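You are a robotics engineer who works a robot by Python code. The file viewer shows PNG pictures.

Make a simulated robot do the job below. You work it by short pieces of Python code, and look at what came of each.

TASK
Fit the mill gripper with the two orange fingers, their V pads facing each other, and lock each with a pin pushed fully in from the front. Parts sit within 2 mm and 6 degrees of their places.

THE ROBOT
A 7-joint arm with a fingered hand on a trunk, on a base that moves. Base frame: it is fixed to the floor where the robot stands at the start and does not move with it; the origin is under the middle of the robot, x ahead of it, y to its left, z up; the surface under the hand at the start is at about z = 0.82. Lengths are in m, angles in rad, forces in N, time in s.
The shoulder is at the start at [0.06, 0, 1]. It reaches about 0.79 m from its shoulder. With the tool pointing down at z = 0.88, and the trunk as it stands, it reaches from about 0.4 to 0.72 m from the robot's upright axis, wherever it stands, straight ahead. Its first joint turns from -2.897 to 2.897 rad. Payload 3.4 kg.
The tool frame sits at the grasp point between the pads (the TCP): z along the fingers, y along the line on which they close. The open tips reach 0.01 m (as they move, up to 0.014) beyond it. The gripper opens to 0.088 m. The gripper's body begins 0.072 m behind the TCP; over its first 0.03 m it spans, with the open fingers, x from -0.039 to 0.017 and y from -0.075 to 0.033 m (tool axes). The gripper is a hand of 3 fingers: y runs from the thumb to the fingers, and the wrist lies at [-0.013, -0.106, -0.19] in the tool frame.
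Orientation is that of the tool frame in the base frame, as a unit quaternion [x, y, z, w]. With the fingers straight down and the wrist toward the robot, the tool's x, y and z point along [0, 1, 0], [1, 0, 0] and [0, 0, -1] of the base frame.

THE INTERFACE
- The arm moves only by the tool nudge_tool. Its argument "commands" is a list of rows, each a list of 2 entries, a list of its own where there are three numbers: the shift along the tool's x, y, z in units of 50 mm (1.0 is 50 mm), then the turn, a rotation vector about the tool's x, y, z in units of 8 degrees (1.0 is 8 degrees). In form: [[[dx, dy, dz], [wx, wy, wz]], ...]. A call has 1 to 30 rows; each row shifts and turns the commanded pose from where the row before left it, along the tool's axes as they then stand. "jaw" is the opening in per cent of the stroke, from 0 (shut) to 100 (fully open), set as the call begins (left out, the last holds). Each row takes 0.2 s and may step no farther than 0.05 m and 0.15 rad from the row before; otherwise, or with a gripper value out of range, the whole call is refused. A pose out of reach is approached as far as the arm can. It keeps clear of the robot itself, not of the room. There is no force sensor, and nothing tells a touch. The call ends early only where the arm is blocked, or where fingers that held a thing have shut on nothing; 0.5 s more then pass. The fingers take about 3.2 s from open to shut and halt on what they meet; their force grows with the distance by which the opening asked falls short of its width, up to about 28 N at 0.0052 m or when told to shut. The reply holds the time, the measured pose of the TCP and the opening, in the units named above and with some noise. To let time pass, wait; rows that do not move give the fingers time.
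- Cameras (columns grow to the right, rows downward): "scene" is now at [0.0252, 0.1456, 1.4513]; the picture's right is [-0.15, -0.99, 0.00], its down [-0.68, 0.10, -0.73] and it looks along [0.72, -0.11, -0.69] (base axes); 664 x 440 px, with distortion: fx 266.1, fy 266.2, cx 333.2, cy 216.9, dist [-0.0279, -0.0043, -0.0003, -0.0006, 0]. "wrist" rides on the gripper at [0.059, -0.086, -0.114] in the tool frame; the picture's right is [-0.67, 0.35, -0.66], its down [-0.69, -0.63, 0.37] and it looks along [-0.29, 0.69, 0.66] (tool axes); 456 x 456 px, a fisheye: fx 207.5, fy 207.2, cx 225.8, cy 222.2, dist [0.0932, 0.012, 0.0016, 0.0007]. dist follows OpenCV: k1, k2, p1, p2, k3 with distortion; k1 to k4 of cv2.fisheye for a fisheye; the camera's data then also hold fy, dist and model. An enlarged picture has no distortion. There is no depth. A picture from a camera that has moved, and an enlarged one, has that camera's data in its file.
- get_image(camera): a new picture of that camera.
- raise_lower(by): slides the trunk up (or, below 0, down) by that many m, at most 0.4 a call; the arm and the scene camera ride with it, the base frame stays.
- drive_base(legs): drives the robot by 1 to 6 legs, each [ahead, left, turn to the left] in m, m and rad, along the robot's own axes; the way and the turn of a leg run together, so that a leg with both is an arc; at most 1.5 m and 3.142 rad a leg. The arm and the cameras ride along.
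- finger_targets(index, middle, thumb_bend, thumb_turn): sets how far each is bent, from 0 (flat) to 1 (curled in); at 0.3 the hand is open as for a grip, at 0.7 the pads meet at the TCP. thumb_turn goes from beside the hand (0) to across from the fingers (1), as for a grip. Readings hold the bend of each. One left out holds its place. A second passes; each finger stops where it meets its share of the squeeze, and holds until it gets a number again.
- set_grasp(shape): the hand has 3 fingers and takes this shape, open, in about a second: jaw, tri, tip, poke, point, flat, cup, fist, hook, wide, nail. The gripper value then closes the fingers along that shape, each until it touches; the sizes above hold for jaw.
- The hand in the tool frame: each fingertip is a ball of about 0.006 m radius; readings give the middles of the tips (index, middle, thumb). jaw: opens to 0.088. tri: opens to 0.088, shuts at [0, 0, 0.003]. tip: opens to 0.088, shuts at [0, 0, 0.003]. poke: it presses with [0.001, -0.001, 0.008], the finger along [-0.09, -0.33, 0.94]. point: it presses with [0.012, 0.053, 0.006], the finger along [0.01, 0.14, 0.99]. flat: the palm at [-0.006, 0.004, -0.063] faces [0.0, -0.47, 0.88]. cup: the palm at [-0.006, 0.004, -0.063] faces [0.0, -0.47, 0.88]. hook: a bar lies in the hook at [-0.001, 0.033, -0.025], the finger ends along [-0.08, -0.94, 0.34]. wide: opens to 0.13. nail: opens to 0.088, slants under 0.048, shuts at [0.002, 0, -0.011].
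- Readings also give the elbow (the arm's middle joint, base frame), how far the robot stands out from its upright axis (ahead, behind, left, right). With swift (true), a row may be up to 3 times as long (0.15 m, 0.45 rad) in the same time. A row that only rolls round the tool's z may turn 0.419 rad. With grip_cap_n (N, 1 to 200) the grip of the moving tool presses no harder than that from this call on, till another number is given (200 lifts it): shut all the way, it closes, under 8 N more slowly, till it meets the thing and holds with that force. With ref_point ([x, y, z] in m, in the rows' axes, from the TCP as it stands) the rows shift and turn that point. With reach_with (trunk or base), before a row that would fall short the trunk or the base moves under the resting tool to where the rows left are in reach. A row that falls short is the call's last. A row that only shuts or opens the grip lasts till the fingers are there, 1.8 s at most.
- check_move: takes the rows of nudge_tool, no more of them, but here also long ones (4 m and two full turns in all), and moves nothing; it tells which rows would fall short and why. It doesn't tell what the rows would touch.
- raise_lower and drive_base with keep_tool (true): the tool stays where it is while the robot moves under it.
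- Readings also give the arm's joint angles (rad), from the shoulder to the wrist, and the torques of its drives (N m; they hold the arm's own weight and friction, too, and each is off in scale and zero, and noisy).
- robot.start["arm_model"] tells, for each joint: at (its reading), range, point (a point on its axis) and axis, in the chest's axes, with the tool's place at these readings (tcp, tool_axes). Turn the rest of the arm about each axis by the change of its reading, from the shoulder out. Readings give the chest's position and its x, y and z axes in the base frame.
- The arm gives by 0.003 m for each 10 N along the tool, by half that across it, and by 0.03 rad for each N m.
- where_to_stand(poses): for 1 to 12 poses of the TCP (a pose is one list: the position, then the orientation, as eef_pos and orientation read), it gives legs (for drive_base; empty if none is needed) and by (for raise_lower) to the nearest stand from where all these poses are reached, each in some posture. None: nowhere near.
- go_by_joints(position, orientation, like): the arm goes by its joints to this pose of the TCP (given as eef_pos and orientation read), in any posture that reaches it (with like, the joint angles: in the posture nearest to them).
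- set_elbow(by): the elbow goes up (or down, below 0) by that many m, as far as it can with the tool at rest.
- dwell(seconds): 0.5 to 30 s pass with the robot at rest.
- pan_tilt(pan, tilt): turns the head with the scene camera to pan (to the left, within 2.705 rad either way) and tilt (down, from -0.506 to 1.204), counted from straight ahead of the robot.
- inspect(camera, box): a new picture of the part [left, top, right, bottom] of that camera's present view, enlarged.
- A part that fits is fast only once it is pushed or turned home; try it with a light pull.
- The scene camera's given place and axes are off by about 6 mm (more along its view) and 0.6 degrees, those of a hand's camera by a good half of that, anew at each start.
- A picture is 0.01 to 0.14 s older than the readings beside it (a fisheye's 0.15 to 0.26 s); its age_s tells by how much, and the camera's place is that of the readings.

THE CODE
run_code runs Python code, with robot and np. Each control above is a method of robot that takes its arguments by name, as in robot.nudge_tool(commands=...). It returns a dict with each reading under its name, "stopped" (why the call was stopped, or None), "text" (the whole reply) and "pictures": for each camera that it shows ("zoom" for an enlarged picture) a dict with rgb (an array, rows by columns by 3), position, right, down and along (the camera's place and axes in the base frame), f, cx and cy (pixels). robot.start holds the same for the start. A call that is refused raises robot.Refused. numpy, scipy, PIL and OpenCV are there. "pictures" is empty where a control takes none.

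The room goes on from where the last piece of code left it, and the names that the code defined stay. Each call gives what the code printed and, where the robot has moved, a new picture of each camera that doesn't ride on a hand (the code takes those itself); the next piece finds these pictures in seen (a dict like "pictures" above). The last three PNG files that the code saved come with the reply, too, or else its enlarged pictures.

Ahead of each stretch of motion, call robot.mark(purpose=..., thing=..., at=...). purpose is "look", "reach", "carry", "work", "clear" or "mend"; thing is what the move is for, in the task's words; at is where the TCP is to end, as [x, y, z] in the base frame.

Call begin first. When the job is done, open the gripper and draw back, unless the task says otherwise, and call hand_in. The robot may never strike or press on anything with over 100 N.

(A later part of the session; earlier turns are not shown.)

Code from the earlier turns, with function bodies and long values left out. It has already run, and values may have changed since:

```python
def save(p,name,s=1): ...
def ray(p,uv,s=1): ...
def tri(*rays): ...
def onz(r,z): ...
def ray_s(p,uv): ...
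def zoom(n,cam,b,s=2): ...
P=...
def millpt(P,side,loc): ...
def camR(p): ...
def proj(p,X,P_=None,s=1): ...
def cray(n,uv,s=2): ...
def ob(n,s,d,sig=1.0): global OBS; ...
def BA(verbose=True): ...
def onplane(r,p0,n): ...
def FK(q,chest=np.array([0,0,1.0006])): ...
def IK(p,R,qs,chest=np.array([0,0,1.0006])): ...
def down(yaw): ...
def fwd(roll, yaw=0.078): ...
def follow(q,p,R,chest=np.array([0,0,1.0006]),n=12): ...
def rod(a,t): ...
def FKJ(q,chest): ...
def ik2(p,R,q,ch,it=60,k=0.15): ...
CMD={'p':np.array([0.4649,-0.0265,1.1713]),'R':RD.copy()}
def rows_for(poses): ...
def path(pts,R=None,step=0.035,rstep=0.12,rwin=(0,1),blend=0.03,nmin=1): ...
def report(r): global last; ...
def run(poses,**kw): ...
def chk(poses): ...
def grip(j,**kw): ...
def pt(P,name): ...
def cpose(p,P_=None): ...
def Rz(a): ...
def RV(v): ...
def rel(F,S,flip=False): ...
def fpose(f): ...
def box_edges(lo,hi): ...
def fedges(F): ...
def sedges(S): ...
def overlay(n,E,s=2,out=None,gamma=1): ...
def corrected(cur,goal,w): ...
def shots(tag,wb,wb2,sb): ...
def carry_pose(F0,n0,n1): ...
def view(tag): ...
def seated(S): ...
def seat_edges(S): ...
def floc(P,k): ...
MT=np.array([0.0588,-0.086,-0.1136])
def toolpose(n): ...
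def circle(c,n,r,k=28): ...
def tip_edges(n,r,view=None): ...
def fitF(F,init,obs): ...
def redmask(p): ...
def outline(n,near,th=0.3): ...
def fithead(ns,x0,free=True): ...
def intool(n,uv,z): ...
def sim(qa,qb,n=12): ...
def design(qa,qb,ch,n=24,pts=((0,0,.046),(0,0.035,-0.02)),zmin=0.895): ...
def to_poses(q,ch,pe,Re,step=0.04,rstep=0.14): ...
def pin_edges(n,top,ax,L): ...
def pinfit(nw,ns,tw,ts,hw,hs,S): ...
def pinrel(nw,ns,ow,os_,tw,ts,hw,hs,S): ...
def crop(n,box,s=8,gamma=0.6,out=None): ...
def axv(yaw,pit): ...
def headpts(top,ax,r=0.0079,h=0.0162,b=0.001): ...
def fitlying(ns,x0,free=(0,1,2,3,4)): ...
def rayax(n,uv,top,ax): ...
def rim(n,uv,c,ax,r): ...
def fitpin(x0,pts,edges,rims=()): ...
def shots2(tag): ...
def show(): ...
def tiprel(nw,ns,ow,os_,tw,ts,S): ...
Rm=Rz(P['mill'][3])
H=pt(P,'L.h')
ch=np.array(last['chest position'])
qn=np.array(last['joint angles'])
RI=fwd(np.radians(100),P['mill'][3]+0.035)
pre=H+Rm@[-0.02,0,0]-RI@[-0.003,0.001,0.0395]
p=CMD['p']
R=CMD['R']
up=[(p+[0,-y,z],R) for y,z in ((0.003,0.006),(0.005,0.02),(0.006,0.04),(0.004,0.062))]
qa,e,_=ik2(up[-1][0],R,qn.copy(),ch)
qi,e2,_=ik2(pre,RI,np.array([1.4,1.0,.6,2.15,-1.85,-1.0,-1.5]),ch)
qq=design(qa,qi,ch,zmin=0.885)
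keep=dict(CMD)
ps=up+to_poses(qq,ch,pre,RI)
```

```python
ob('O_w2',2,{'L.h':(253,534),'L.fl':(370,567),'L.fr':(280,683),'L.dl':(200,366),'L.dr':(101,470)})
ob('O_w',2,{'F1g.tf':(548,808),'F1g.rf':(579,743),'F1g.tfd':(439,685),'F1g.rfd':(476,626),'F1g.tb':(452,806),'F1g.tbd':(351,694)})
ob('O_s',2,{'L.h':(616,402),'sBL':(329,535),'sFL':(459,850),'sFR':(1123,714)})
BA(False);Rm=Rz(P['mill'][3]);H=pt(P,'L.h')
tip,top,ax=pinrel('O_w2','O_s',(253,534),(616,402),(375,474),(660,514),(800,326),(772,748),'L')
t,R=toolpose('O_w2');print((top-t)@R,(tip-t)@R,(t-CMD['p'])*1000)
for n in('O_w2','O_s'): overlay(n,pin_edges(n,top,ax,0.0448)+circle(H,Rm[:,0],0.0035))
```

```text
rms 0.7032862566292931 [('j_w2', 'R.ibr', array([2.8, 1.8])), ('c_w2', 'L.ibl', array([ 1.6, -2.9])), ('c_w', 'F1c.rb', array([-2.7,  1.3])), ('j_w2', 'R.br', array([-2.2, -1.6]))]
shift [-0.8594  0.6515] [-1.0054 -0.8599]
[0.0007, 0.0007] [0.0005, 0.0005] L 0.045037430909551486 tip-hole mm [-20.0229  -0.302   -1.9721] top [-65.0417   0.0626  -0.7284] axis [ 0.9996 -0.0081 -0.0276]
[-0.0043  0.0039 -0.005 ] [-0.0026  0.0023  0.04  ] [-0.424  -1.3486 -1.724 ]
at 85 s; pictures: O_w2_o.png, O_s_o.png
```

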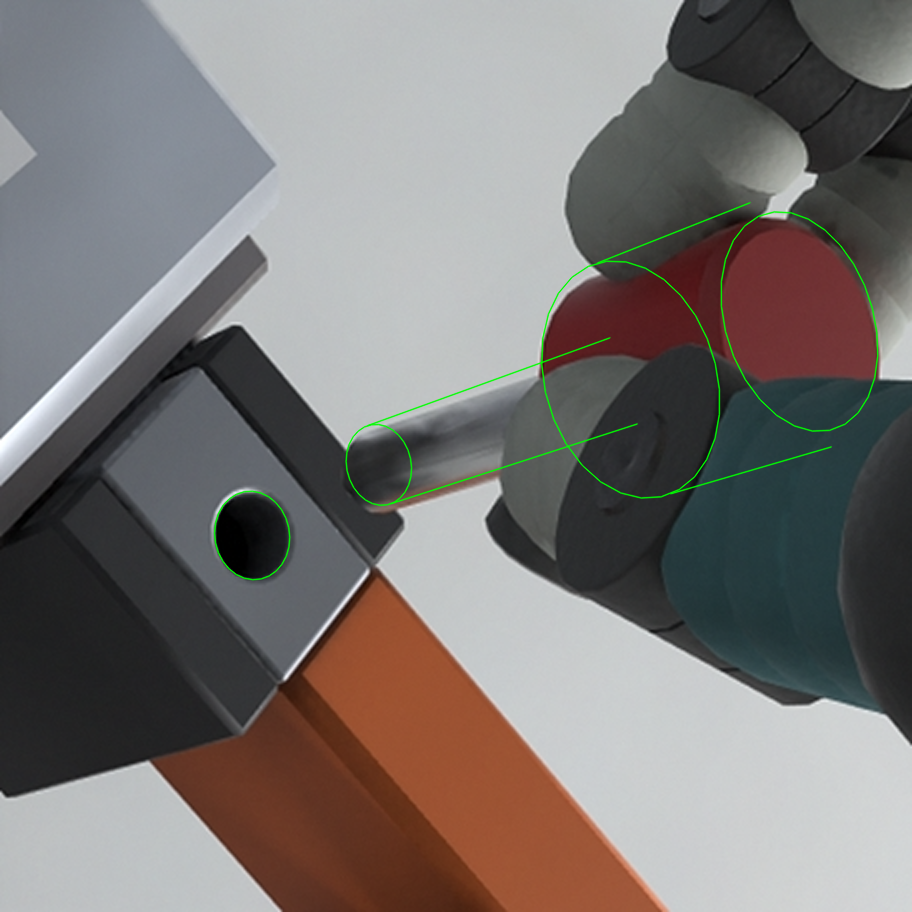

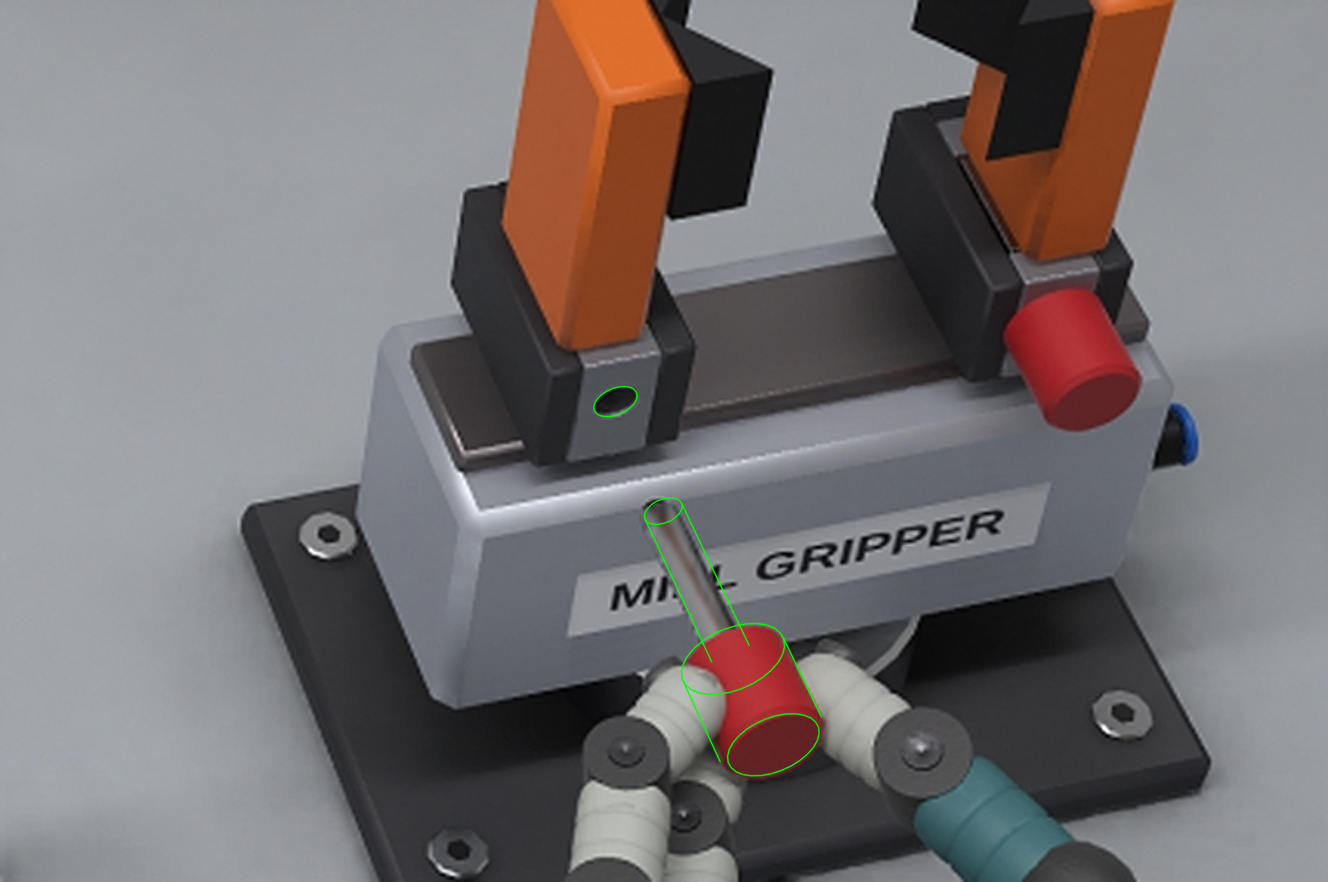

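```python
def lagfit(tw,ts):
    ow,dw=cray('O_w2',tw);os_,ds=cray('O_s',np.array(ts)+[-1,-0.9]);m=ps[-1][0]-ps[-2][0];m/=np.linalg.norm(m)
    s=np.linalg.solve(np.c_[dw,m,-ds],os_-ow);return os_+ds*s[2],s[1]
tip,l1=lagfit((375,474),(660,514));top,l2=lagfit((800,326),(772,748));ax=(tip-top)/np.linalg.norm(tip-top);print((tip-H)@Rm*1000,l1,l2,ax@Rm)
assert np.linalg.norm(((tip-H)@Rm)[1:])<0.004
p,R=corrected(tip,H+Rm@[-0.0058,0,0],np.cross(Rm[:,0],ax))
run(path([p],R,step=0.007)+[(p,R)]*2)
shots('Q',[130,200,280,350],[165,235,240,310],[362,238,398,272]);view('Q')
```

```text
[-20.4393   0.3614  -2.1288] 0.002171903500102666 0.0015600274789194098 [ 0.9997 -0.001  -0.0258]
stopped None t 85.9 pos [0.4722, -0.0815, 0.9157] err [ 0.0014  0.0005 -0.0003] rot err [ 0.004  -0.0047  0.0005]
 width 0.0102 tips [[0.0051, 0.0091, 0.0013], [-0.0095, 0.0127, 0.0022], [0.0, -0.0101, 0.0017]] bend [0.69, 0.65, 0.66, 1.0]
 q [1.365, 1.051, 0.625, 2.082, -1.887, -1.0, -1.482] tau [-0.02, -9.03, 3.28, -1.19, 0.11, -0.7, -0.04] chest [-0.0001, -0.0007, 1.0994] elbow [0.1287, -0.2312, 1.2061]
cam [ 0.0584 -0.0858 -0.1113]
at 86 s; pictures: scene, Q_w.png, Q_w2.png, Q_s.png
```

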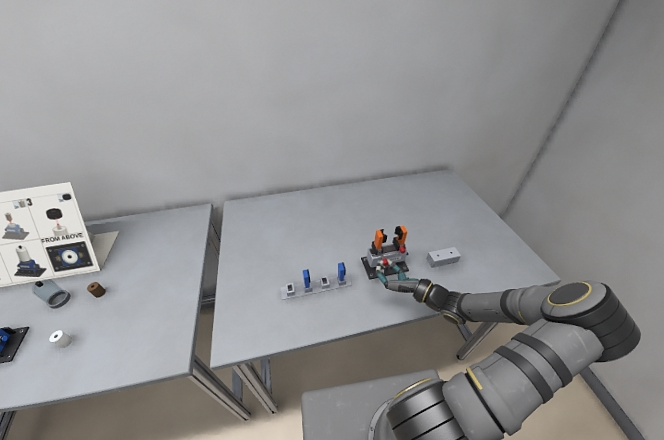

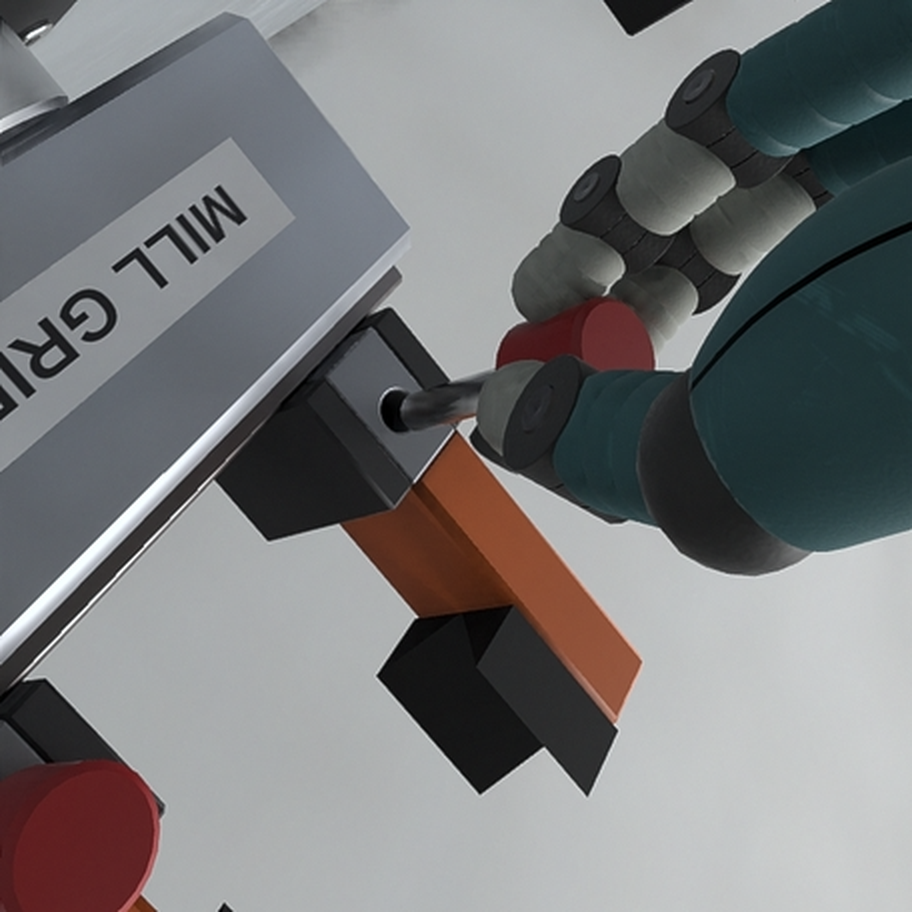

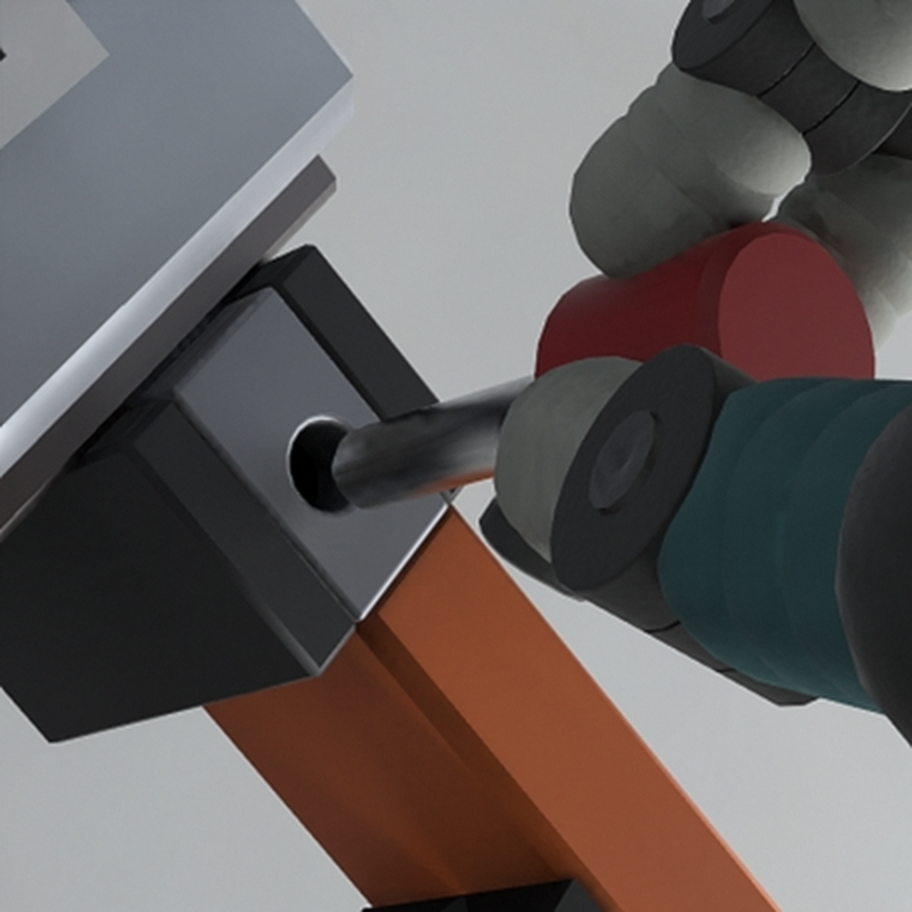

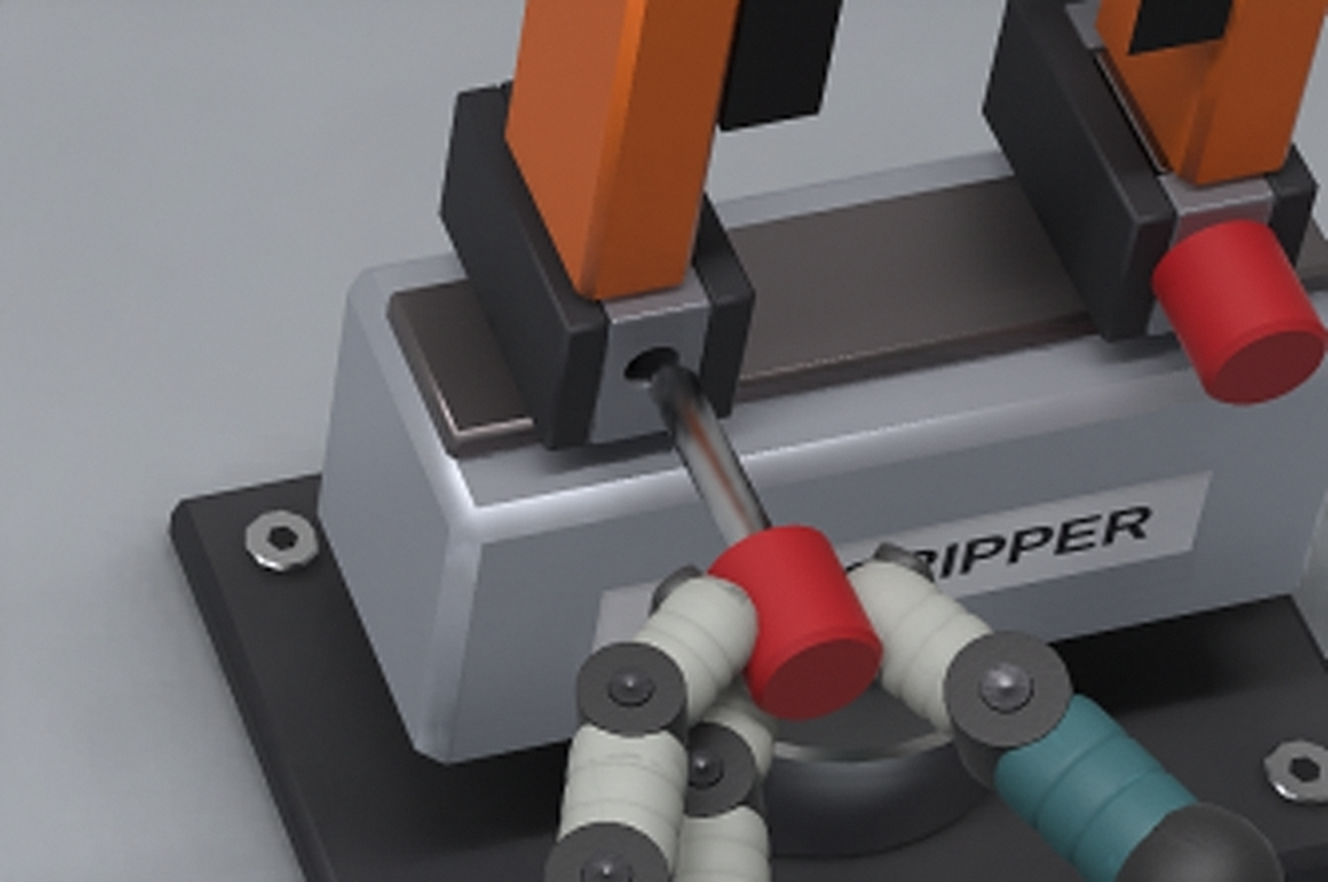

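```python
tip,top,ax=pinrel('Q_w2','Q_s',(328,464),(652,368),(364,468),(676,386),(797,331),(819,679),'L')
crop('Q_s',[580,300,800,560]);crop('Q_w2',[260,360,520,560])
```

```text
shift [ -6.2618 -12.8292] [ 1.1067 -3.5906]
[0.0003, 0.0003] [0.0004, 0.0004] L 0.0448470966461704 tip-hole mm [-4.3048 -1.0277  1.0921] top [-49.1416  -1.1654   2.044 ] axis [ 0.9998  0.0031 -0.0212]
at 86 s; pictures: Q_s_c.png, Q_w2_c.png
```

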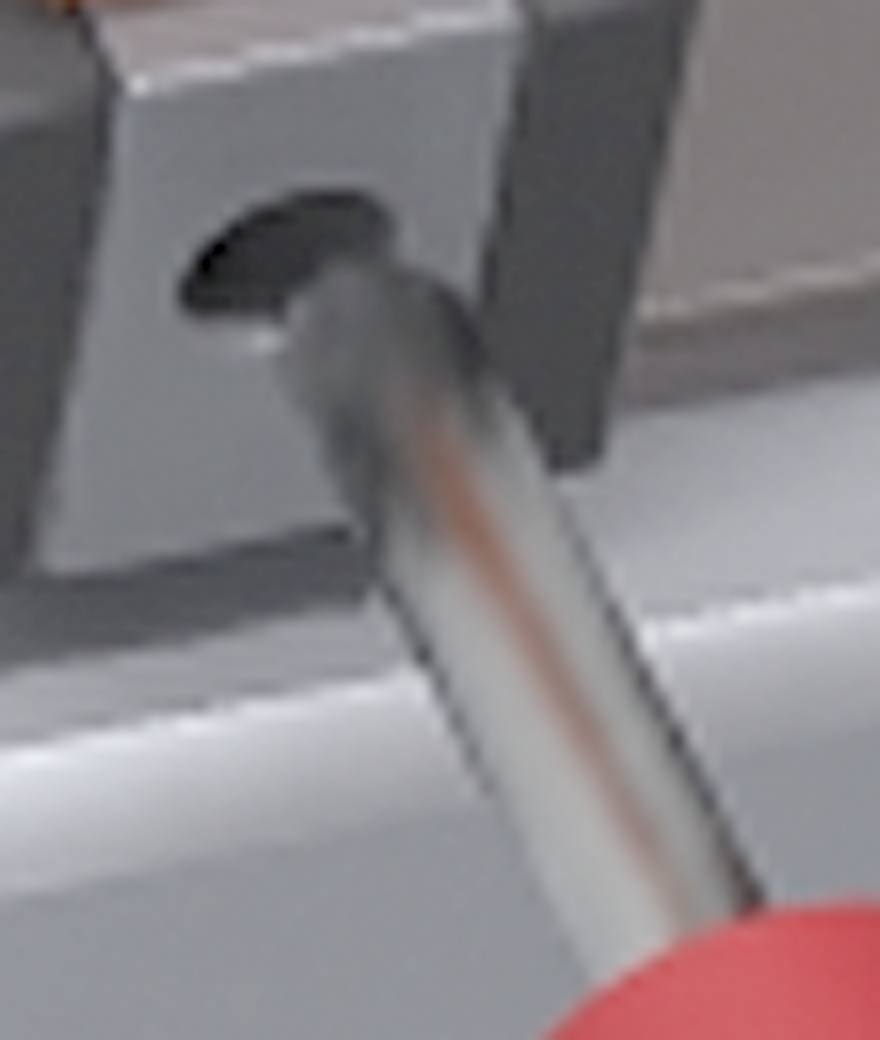

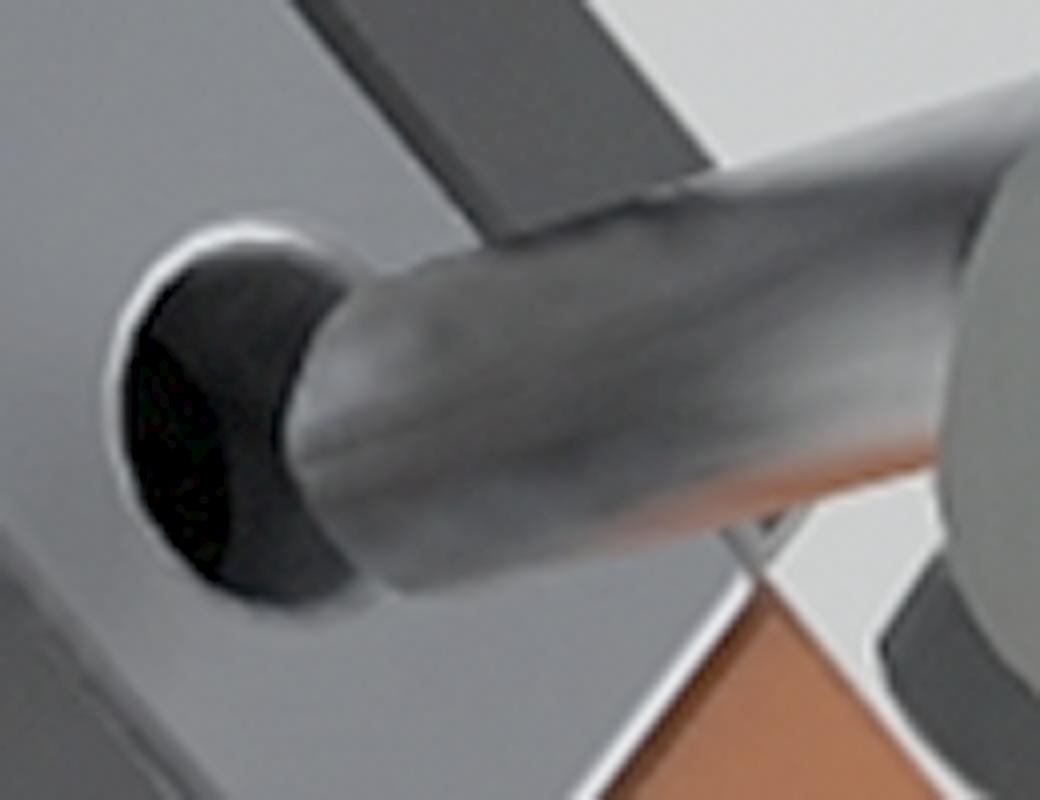

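```python
robot.mark(purpose='work',thing='push second pin into the left socket',at=(CMD['p']+Rm@[0.034,0,0]).tolist())
p=CMD['p']+Rm@[0,0.0008,-0.0006];R=CMD['R']
run([(p+Rm@[x,0,0],R) for x in (0.0008,0.002,0.002,0.002)])
shots('T',[130,200,280,350],[165,235,240,310],[362,238,398,272]);view('T')
```

```text
stopped None t 86.8 pos [0.4718, -0.081, 0.9156] err [-0.0009  0.      0.0002] rot err [ 0.0023 -0.0008 -0.0012]
 width 0.0102 tips [[0.0051, 0.0091, 0.0013], [-0.0095, 0.0127, 0.0022], [0.0, -0.0101, 0.0017]] bend [0.69, 0.65, 0.66, 1.0]
 q [1.363, 1.058, 0.623, 2.08, -1.887, -0.997, -1.485] tau [0.02, -9.88, 3.73, -1.14, 0.09, -0.67, -0.02] chest [-0.0001, -0.0007, 1.0994] elbow [0.1294, -0.2313, 1.2032]
cam [ 0.0613 -0.0867 -0.1143]
at 87 s; pictures: scene, T_w.png, T_w2.png, T_s.png
```

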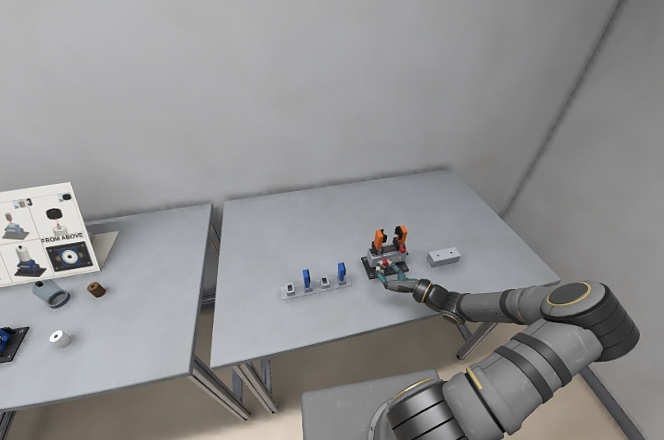

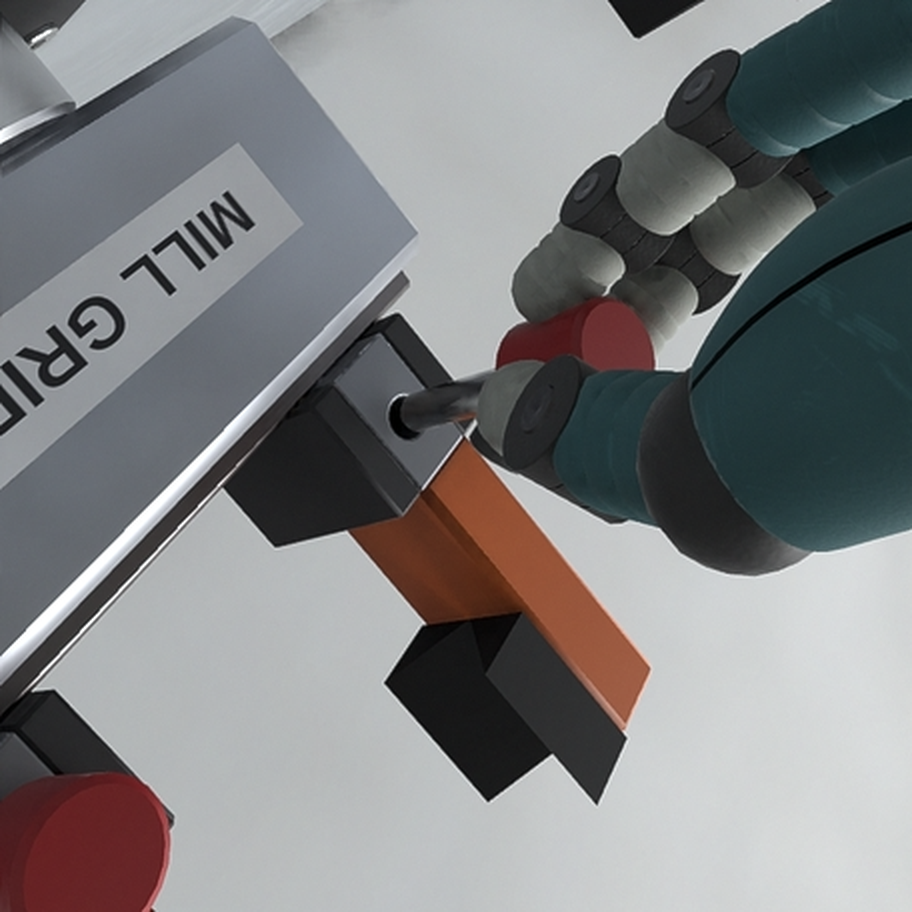

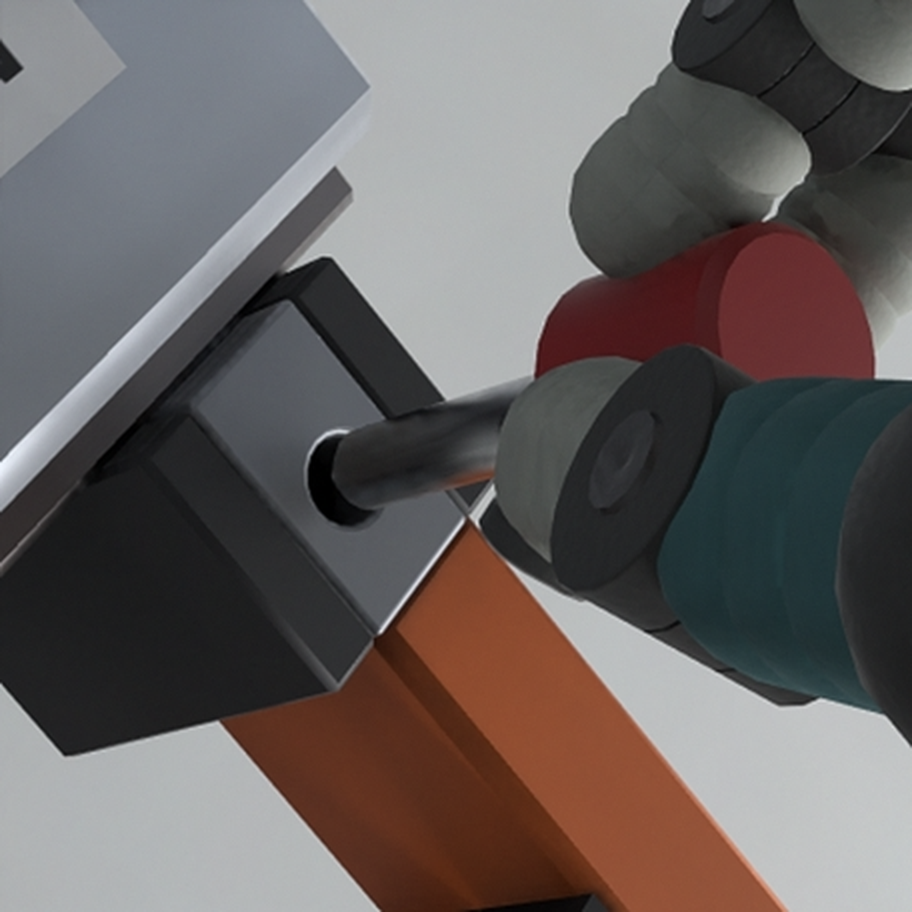

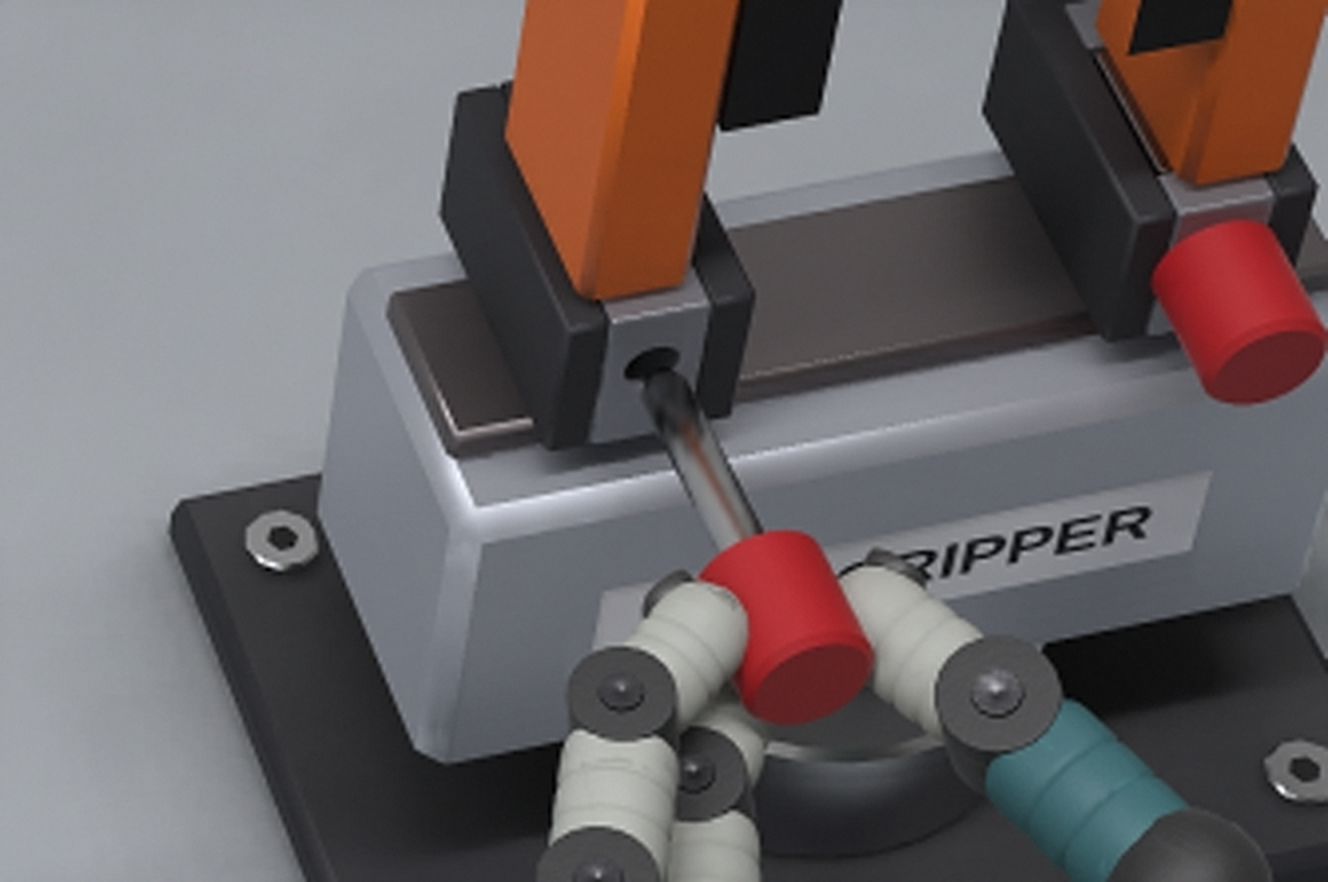

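```python
tip,top,ax=pinrel('T_w2','T_s',(346,478),(652,368),(364,468),(667,392),(797,331),(810,683),'L')
```

```text
shift [7.5456 6.2494] [ 1.1067 -3.5906]
[0.0001, 0.0001] [0.0004, 0.0004] L 0.0449521934811636 tip-hole mm [-3.4759 -0.6158 -0.5746] top [-48.4147  -0.5693   0.5231] axis [ 0.9997 -0.001  -0.0244]
at 87 s; pictures: none, as the robot has not moved
```

```python
p=CMD['p']+Rm@[0,0.0005,0.0002];R=CMD['R']
run([(p+Rm@[x,0,0],R) for x in (0.0012,0.003,0.003)])
shots('U',[130,200,280,350],[165,235,240,310],[362,238,398,272]);view('U')
```

```text
stopped None t 87.6 pos [0.4765, -0.0812, 0.9151] err [ 0.0009 -0.0009 -0.0005] rot err [ 0.0023 -0.0008 -0.0012]
 width 0.0102 tips [[0.0051, 0.0091, 0.0013], [-0.0095, 0.0127, 0.0022], [0.0, -0.0101, 0.0017]] bend [0.69, 0.65, 0.66, 1.0]
 q [1.354, 1.059, 0.627, 2.073, -1.88, -0.993, -1.482] tau [-0.48, -9.12, 3.85, -1.36, 0.15, -0.63, 0.0] chest [-0.0, -0.0007, 1.0994] elbow [0.1319, -0.2321, 1.201]
cam [ 0.0604 -0.0871 -0.1144]
at 88 s; pictures: scene, U_w.png, U_w2.png, U_s.png
```

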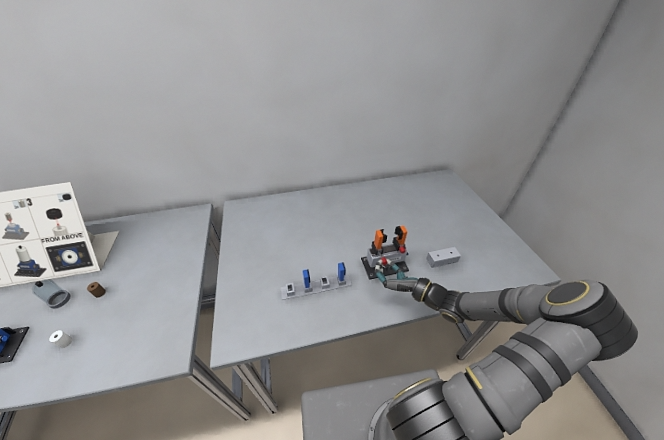

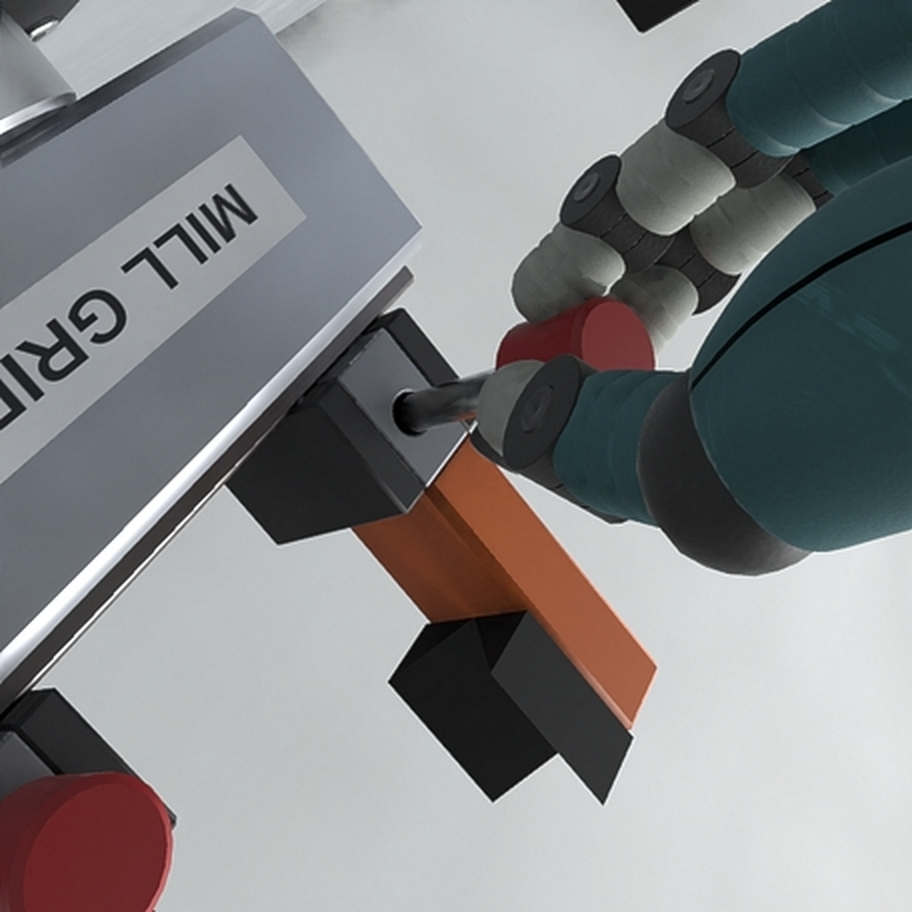

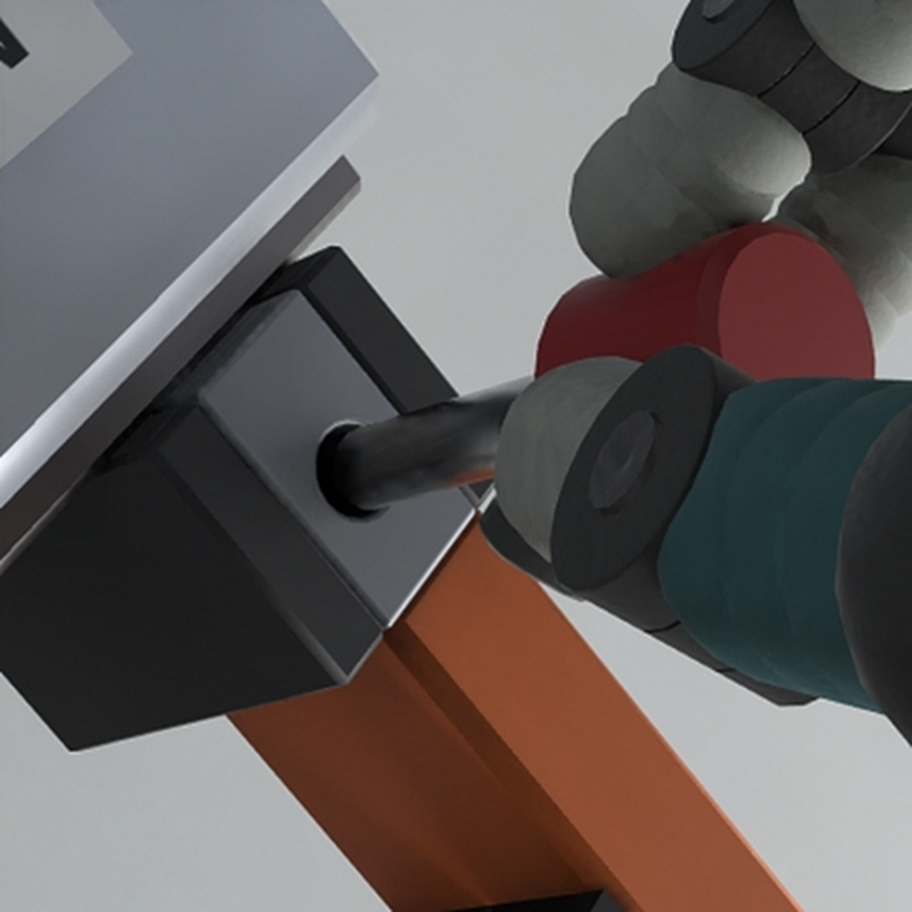

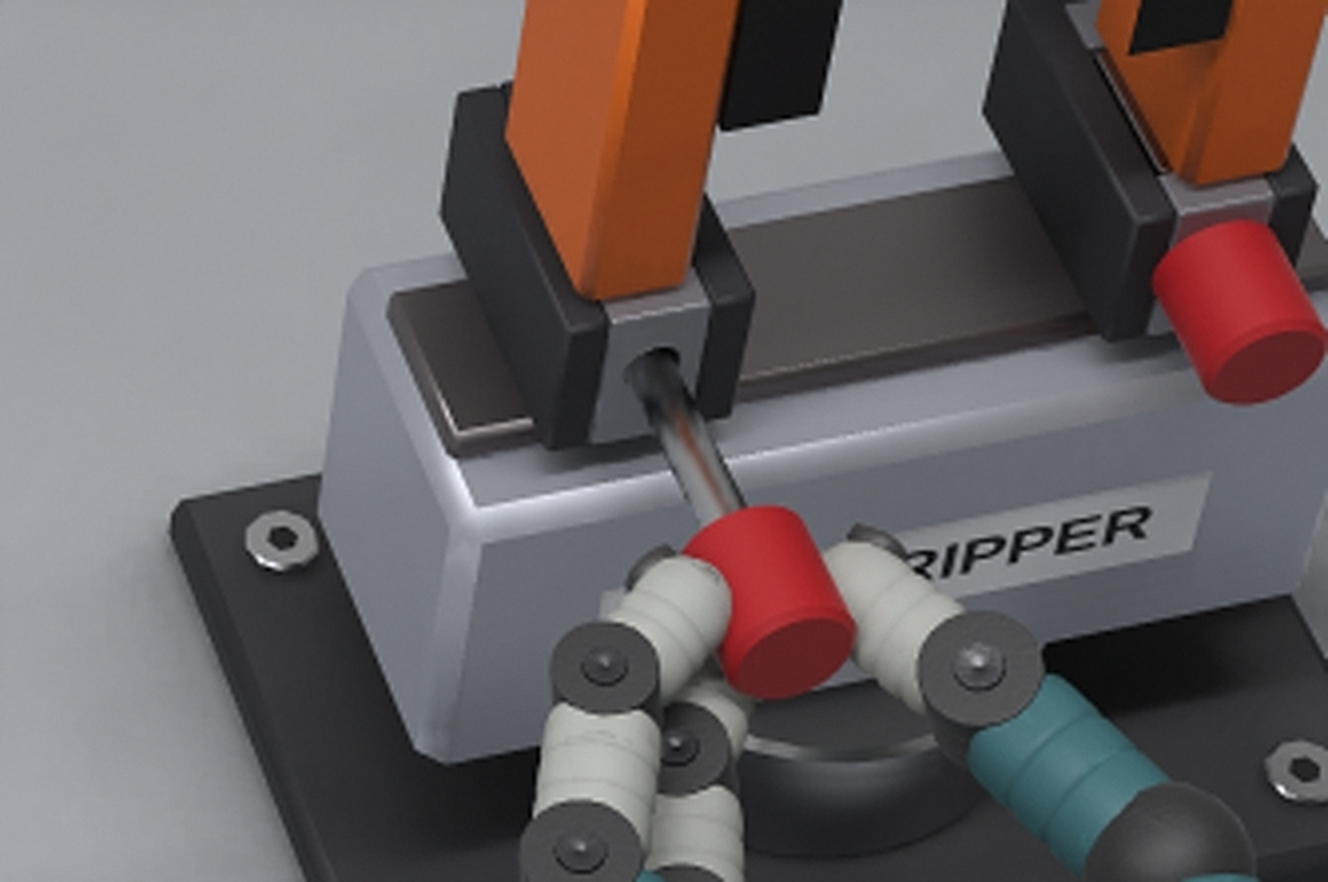

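```python
p=CMD['p'].copy();R=CMD['R'].copy()
run([(p+Rm@np.array([x,0,0]),R) for x in (0.002,0.004,0.006,0.006,0.006)])
print(last['eef_pos'],last.get('stopped'))
shots('V1',[130,200,280,350],[165,235,240,310],[362,238,398,272])
```

```text
stopped None t 88.8 pos [0.4815, -0.0806, 0.9161] err [-0.0001 -0.0008  0.0005] rot err [ 0.0023 -0.0008 -0.0012]
 width 0.0106 tips [[0.0051, 0.0091, 0.0013], [-0.0095, 0.0127, 0.0022], [-0.0005, -0.0088, 0.0021]] bend [0.69, 0.65, 0.66, 1.0]
 q [1.358, 1.077, 0.648, 2.056, -1.89, -0.972, -1.468] tau [0.12, -9.81, 3.89, -1.14, 0.13, -0.77, -0.03] chest [-0.0008, 0.0001, 1.1006] elbow [0.1314, -0.233, 1.2005]
[0.4815, -0.0806, 0.9161] None
cam [ 0.0586 -0.0873 -0.1139]
at 89 s; pictures: scene, V1_w.png, V1_w2.png, V1_s.png
```

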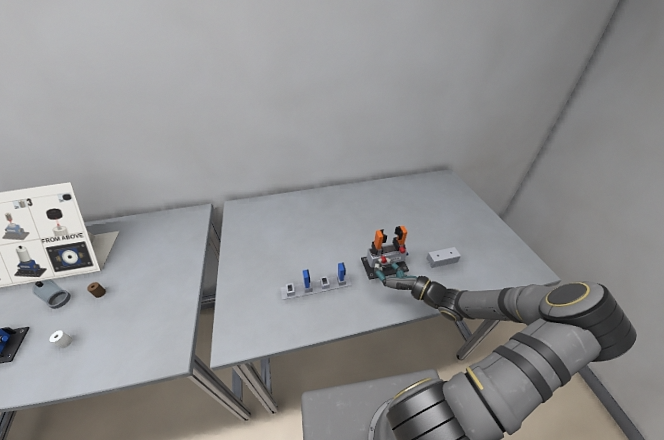

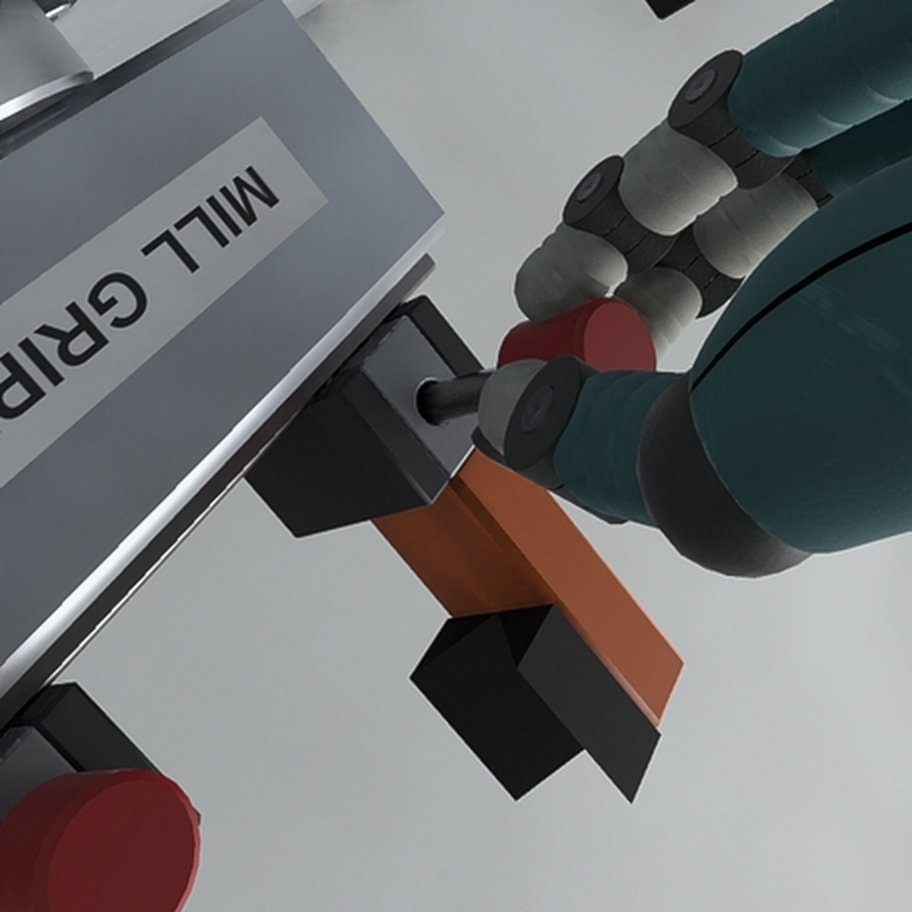

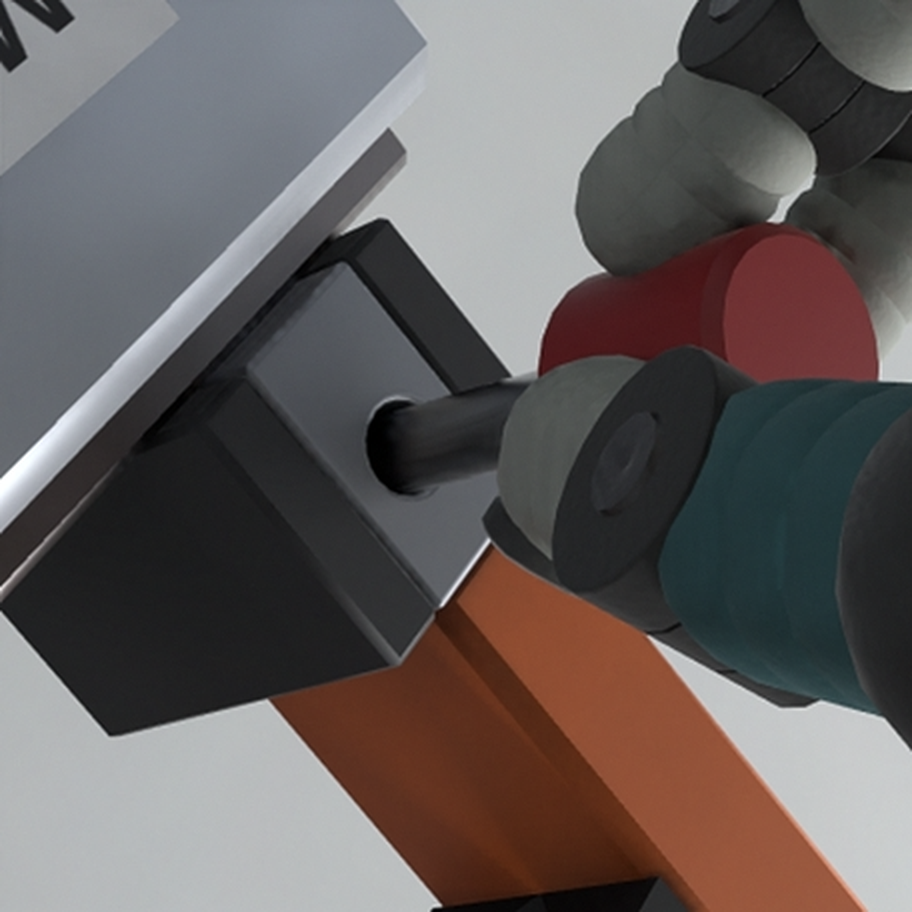

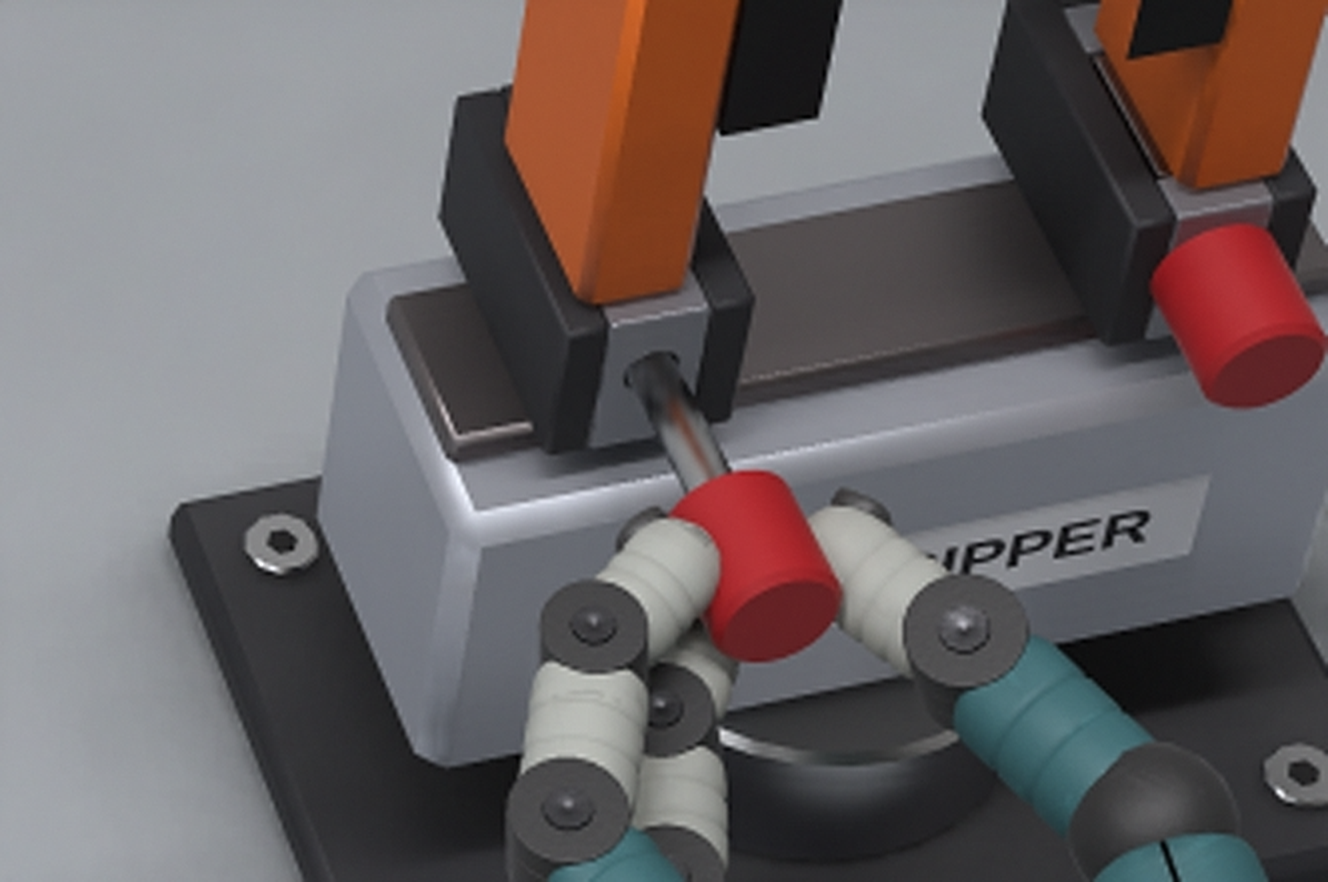

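```python
p=CMD['p'].copy();R=CMD['R'].copy()
run([(p+Rm@np.array([x,0,0]),R) for x in (0.002,0.004,0.006,0.008,0.008)])
shots('V2',[130,200,280,350],[165,235,240,310],[362,238,398,272])
```

```text
stopped None t 90.4 pos [0.4892, -0.0798, 0.9161] err [-0.0004 -0.0007  0.0005] rot err [ 0.0023 -0.0008 -0.0012]
 width 0.0111 tips [[0.0051, 0.0091, 0.0013], [-0.0097, 0.0116, 0.002], [-0.0005, -0.0106, 0.0021]] bend [0.69, 0.66, 0.66, 1.0]
 q [1.34, 1.086, 0.651, 2.033, -1.883, -0.967, -1.459] tau [0.16, -9.42, 3.71, -1.12, 0.11, -0.82, -0.05] chest [-0.0007, 0.0001, 1.1006] elbow [0.138, -0.2303, 1.1998]
cam [ 0.0603 -0.086  -0.1148]
at 90 s; pictures: scene, V2_w.png, V2_w2.png, V2_s.png
```

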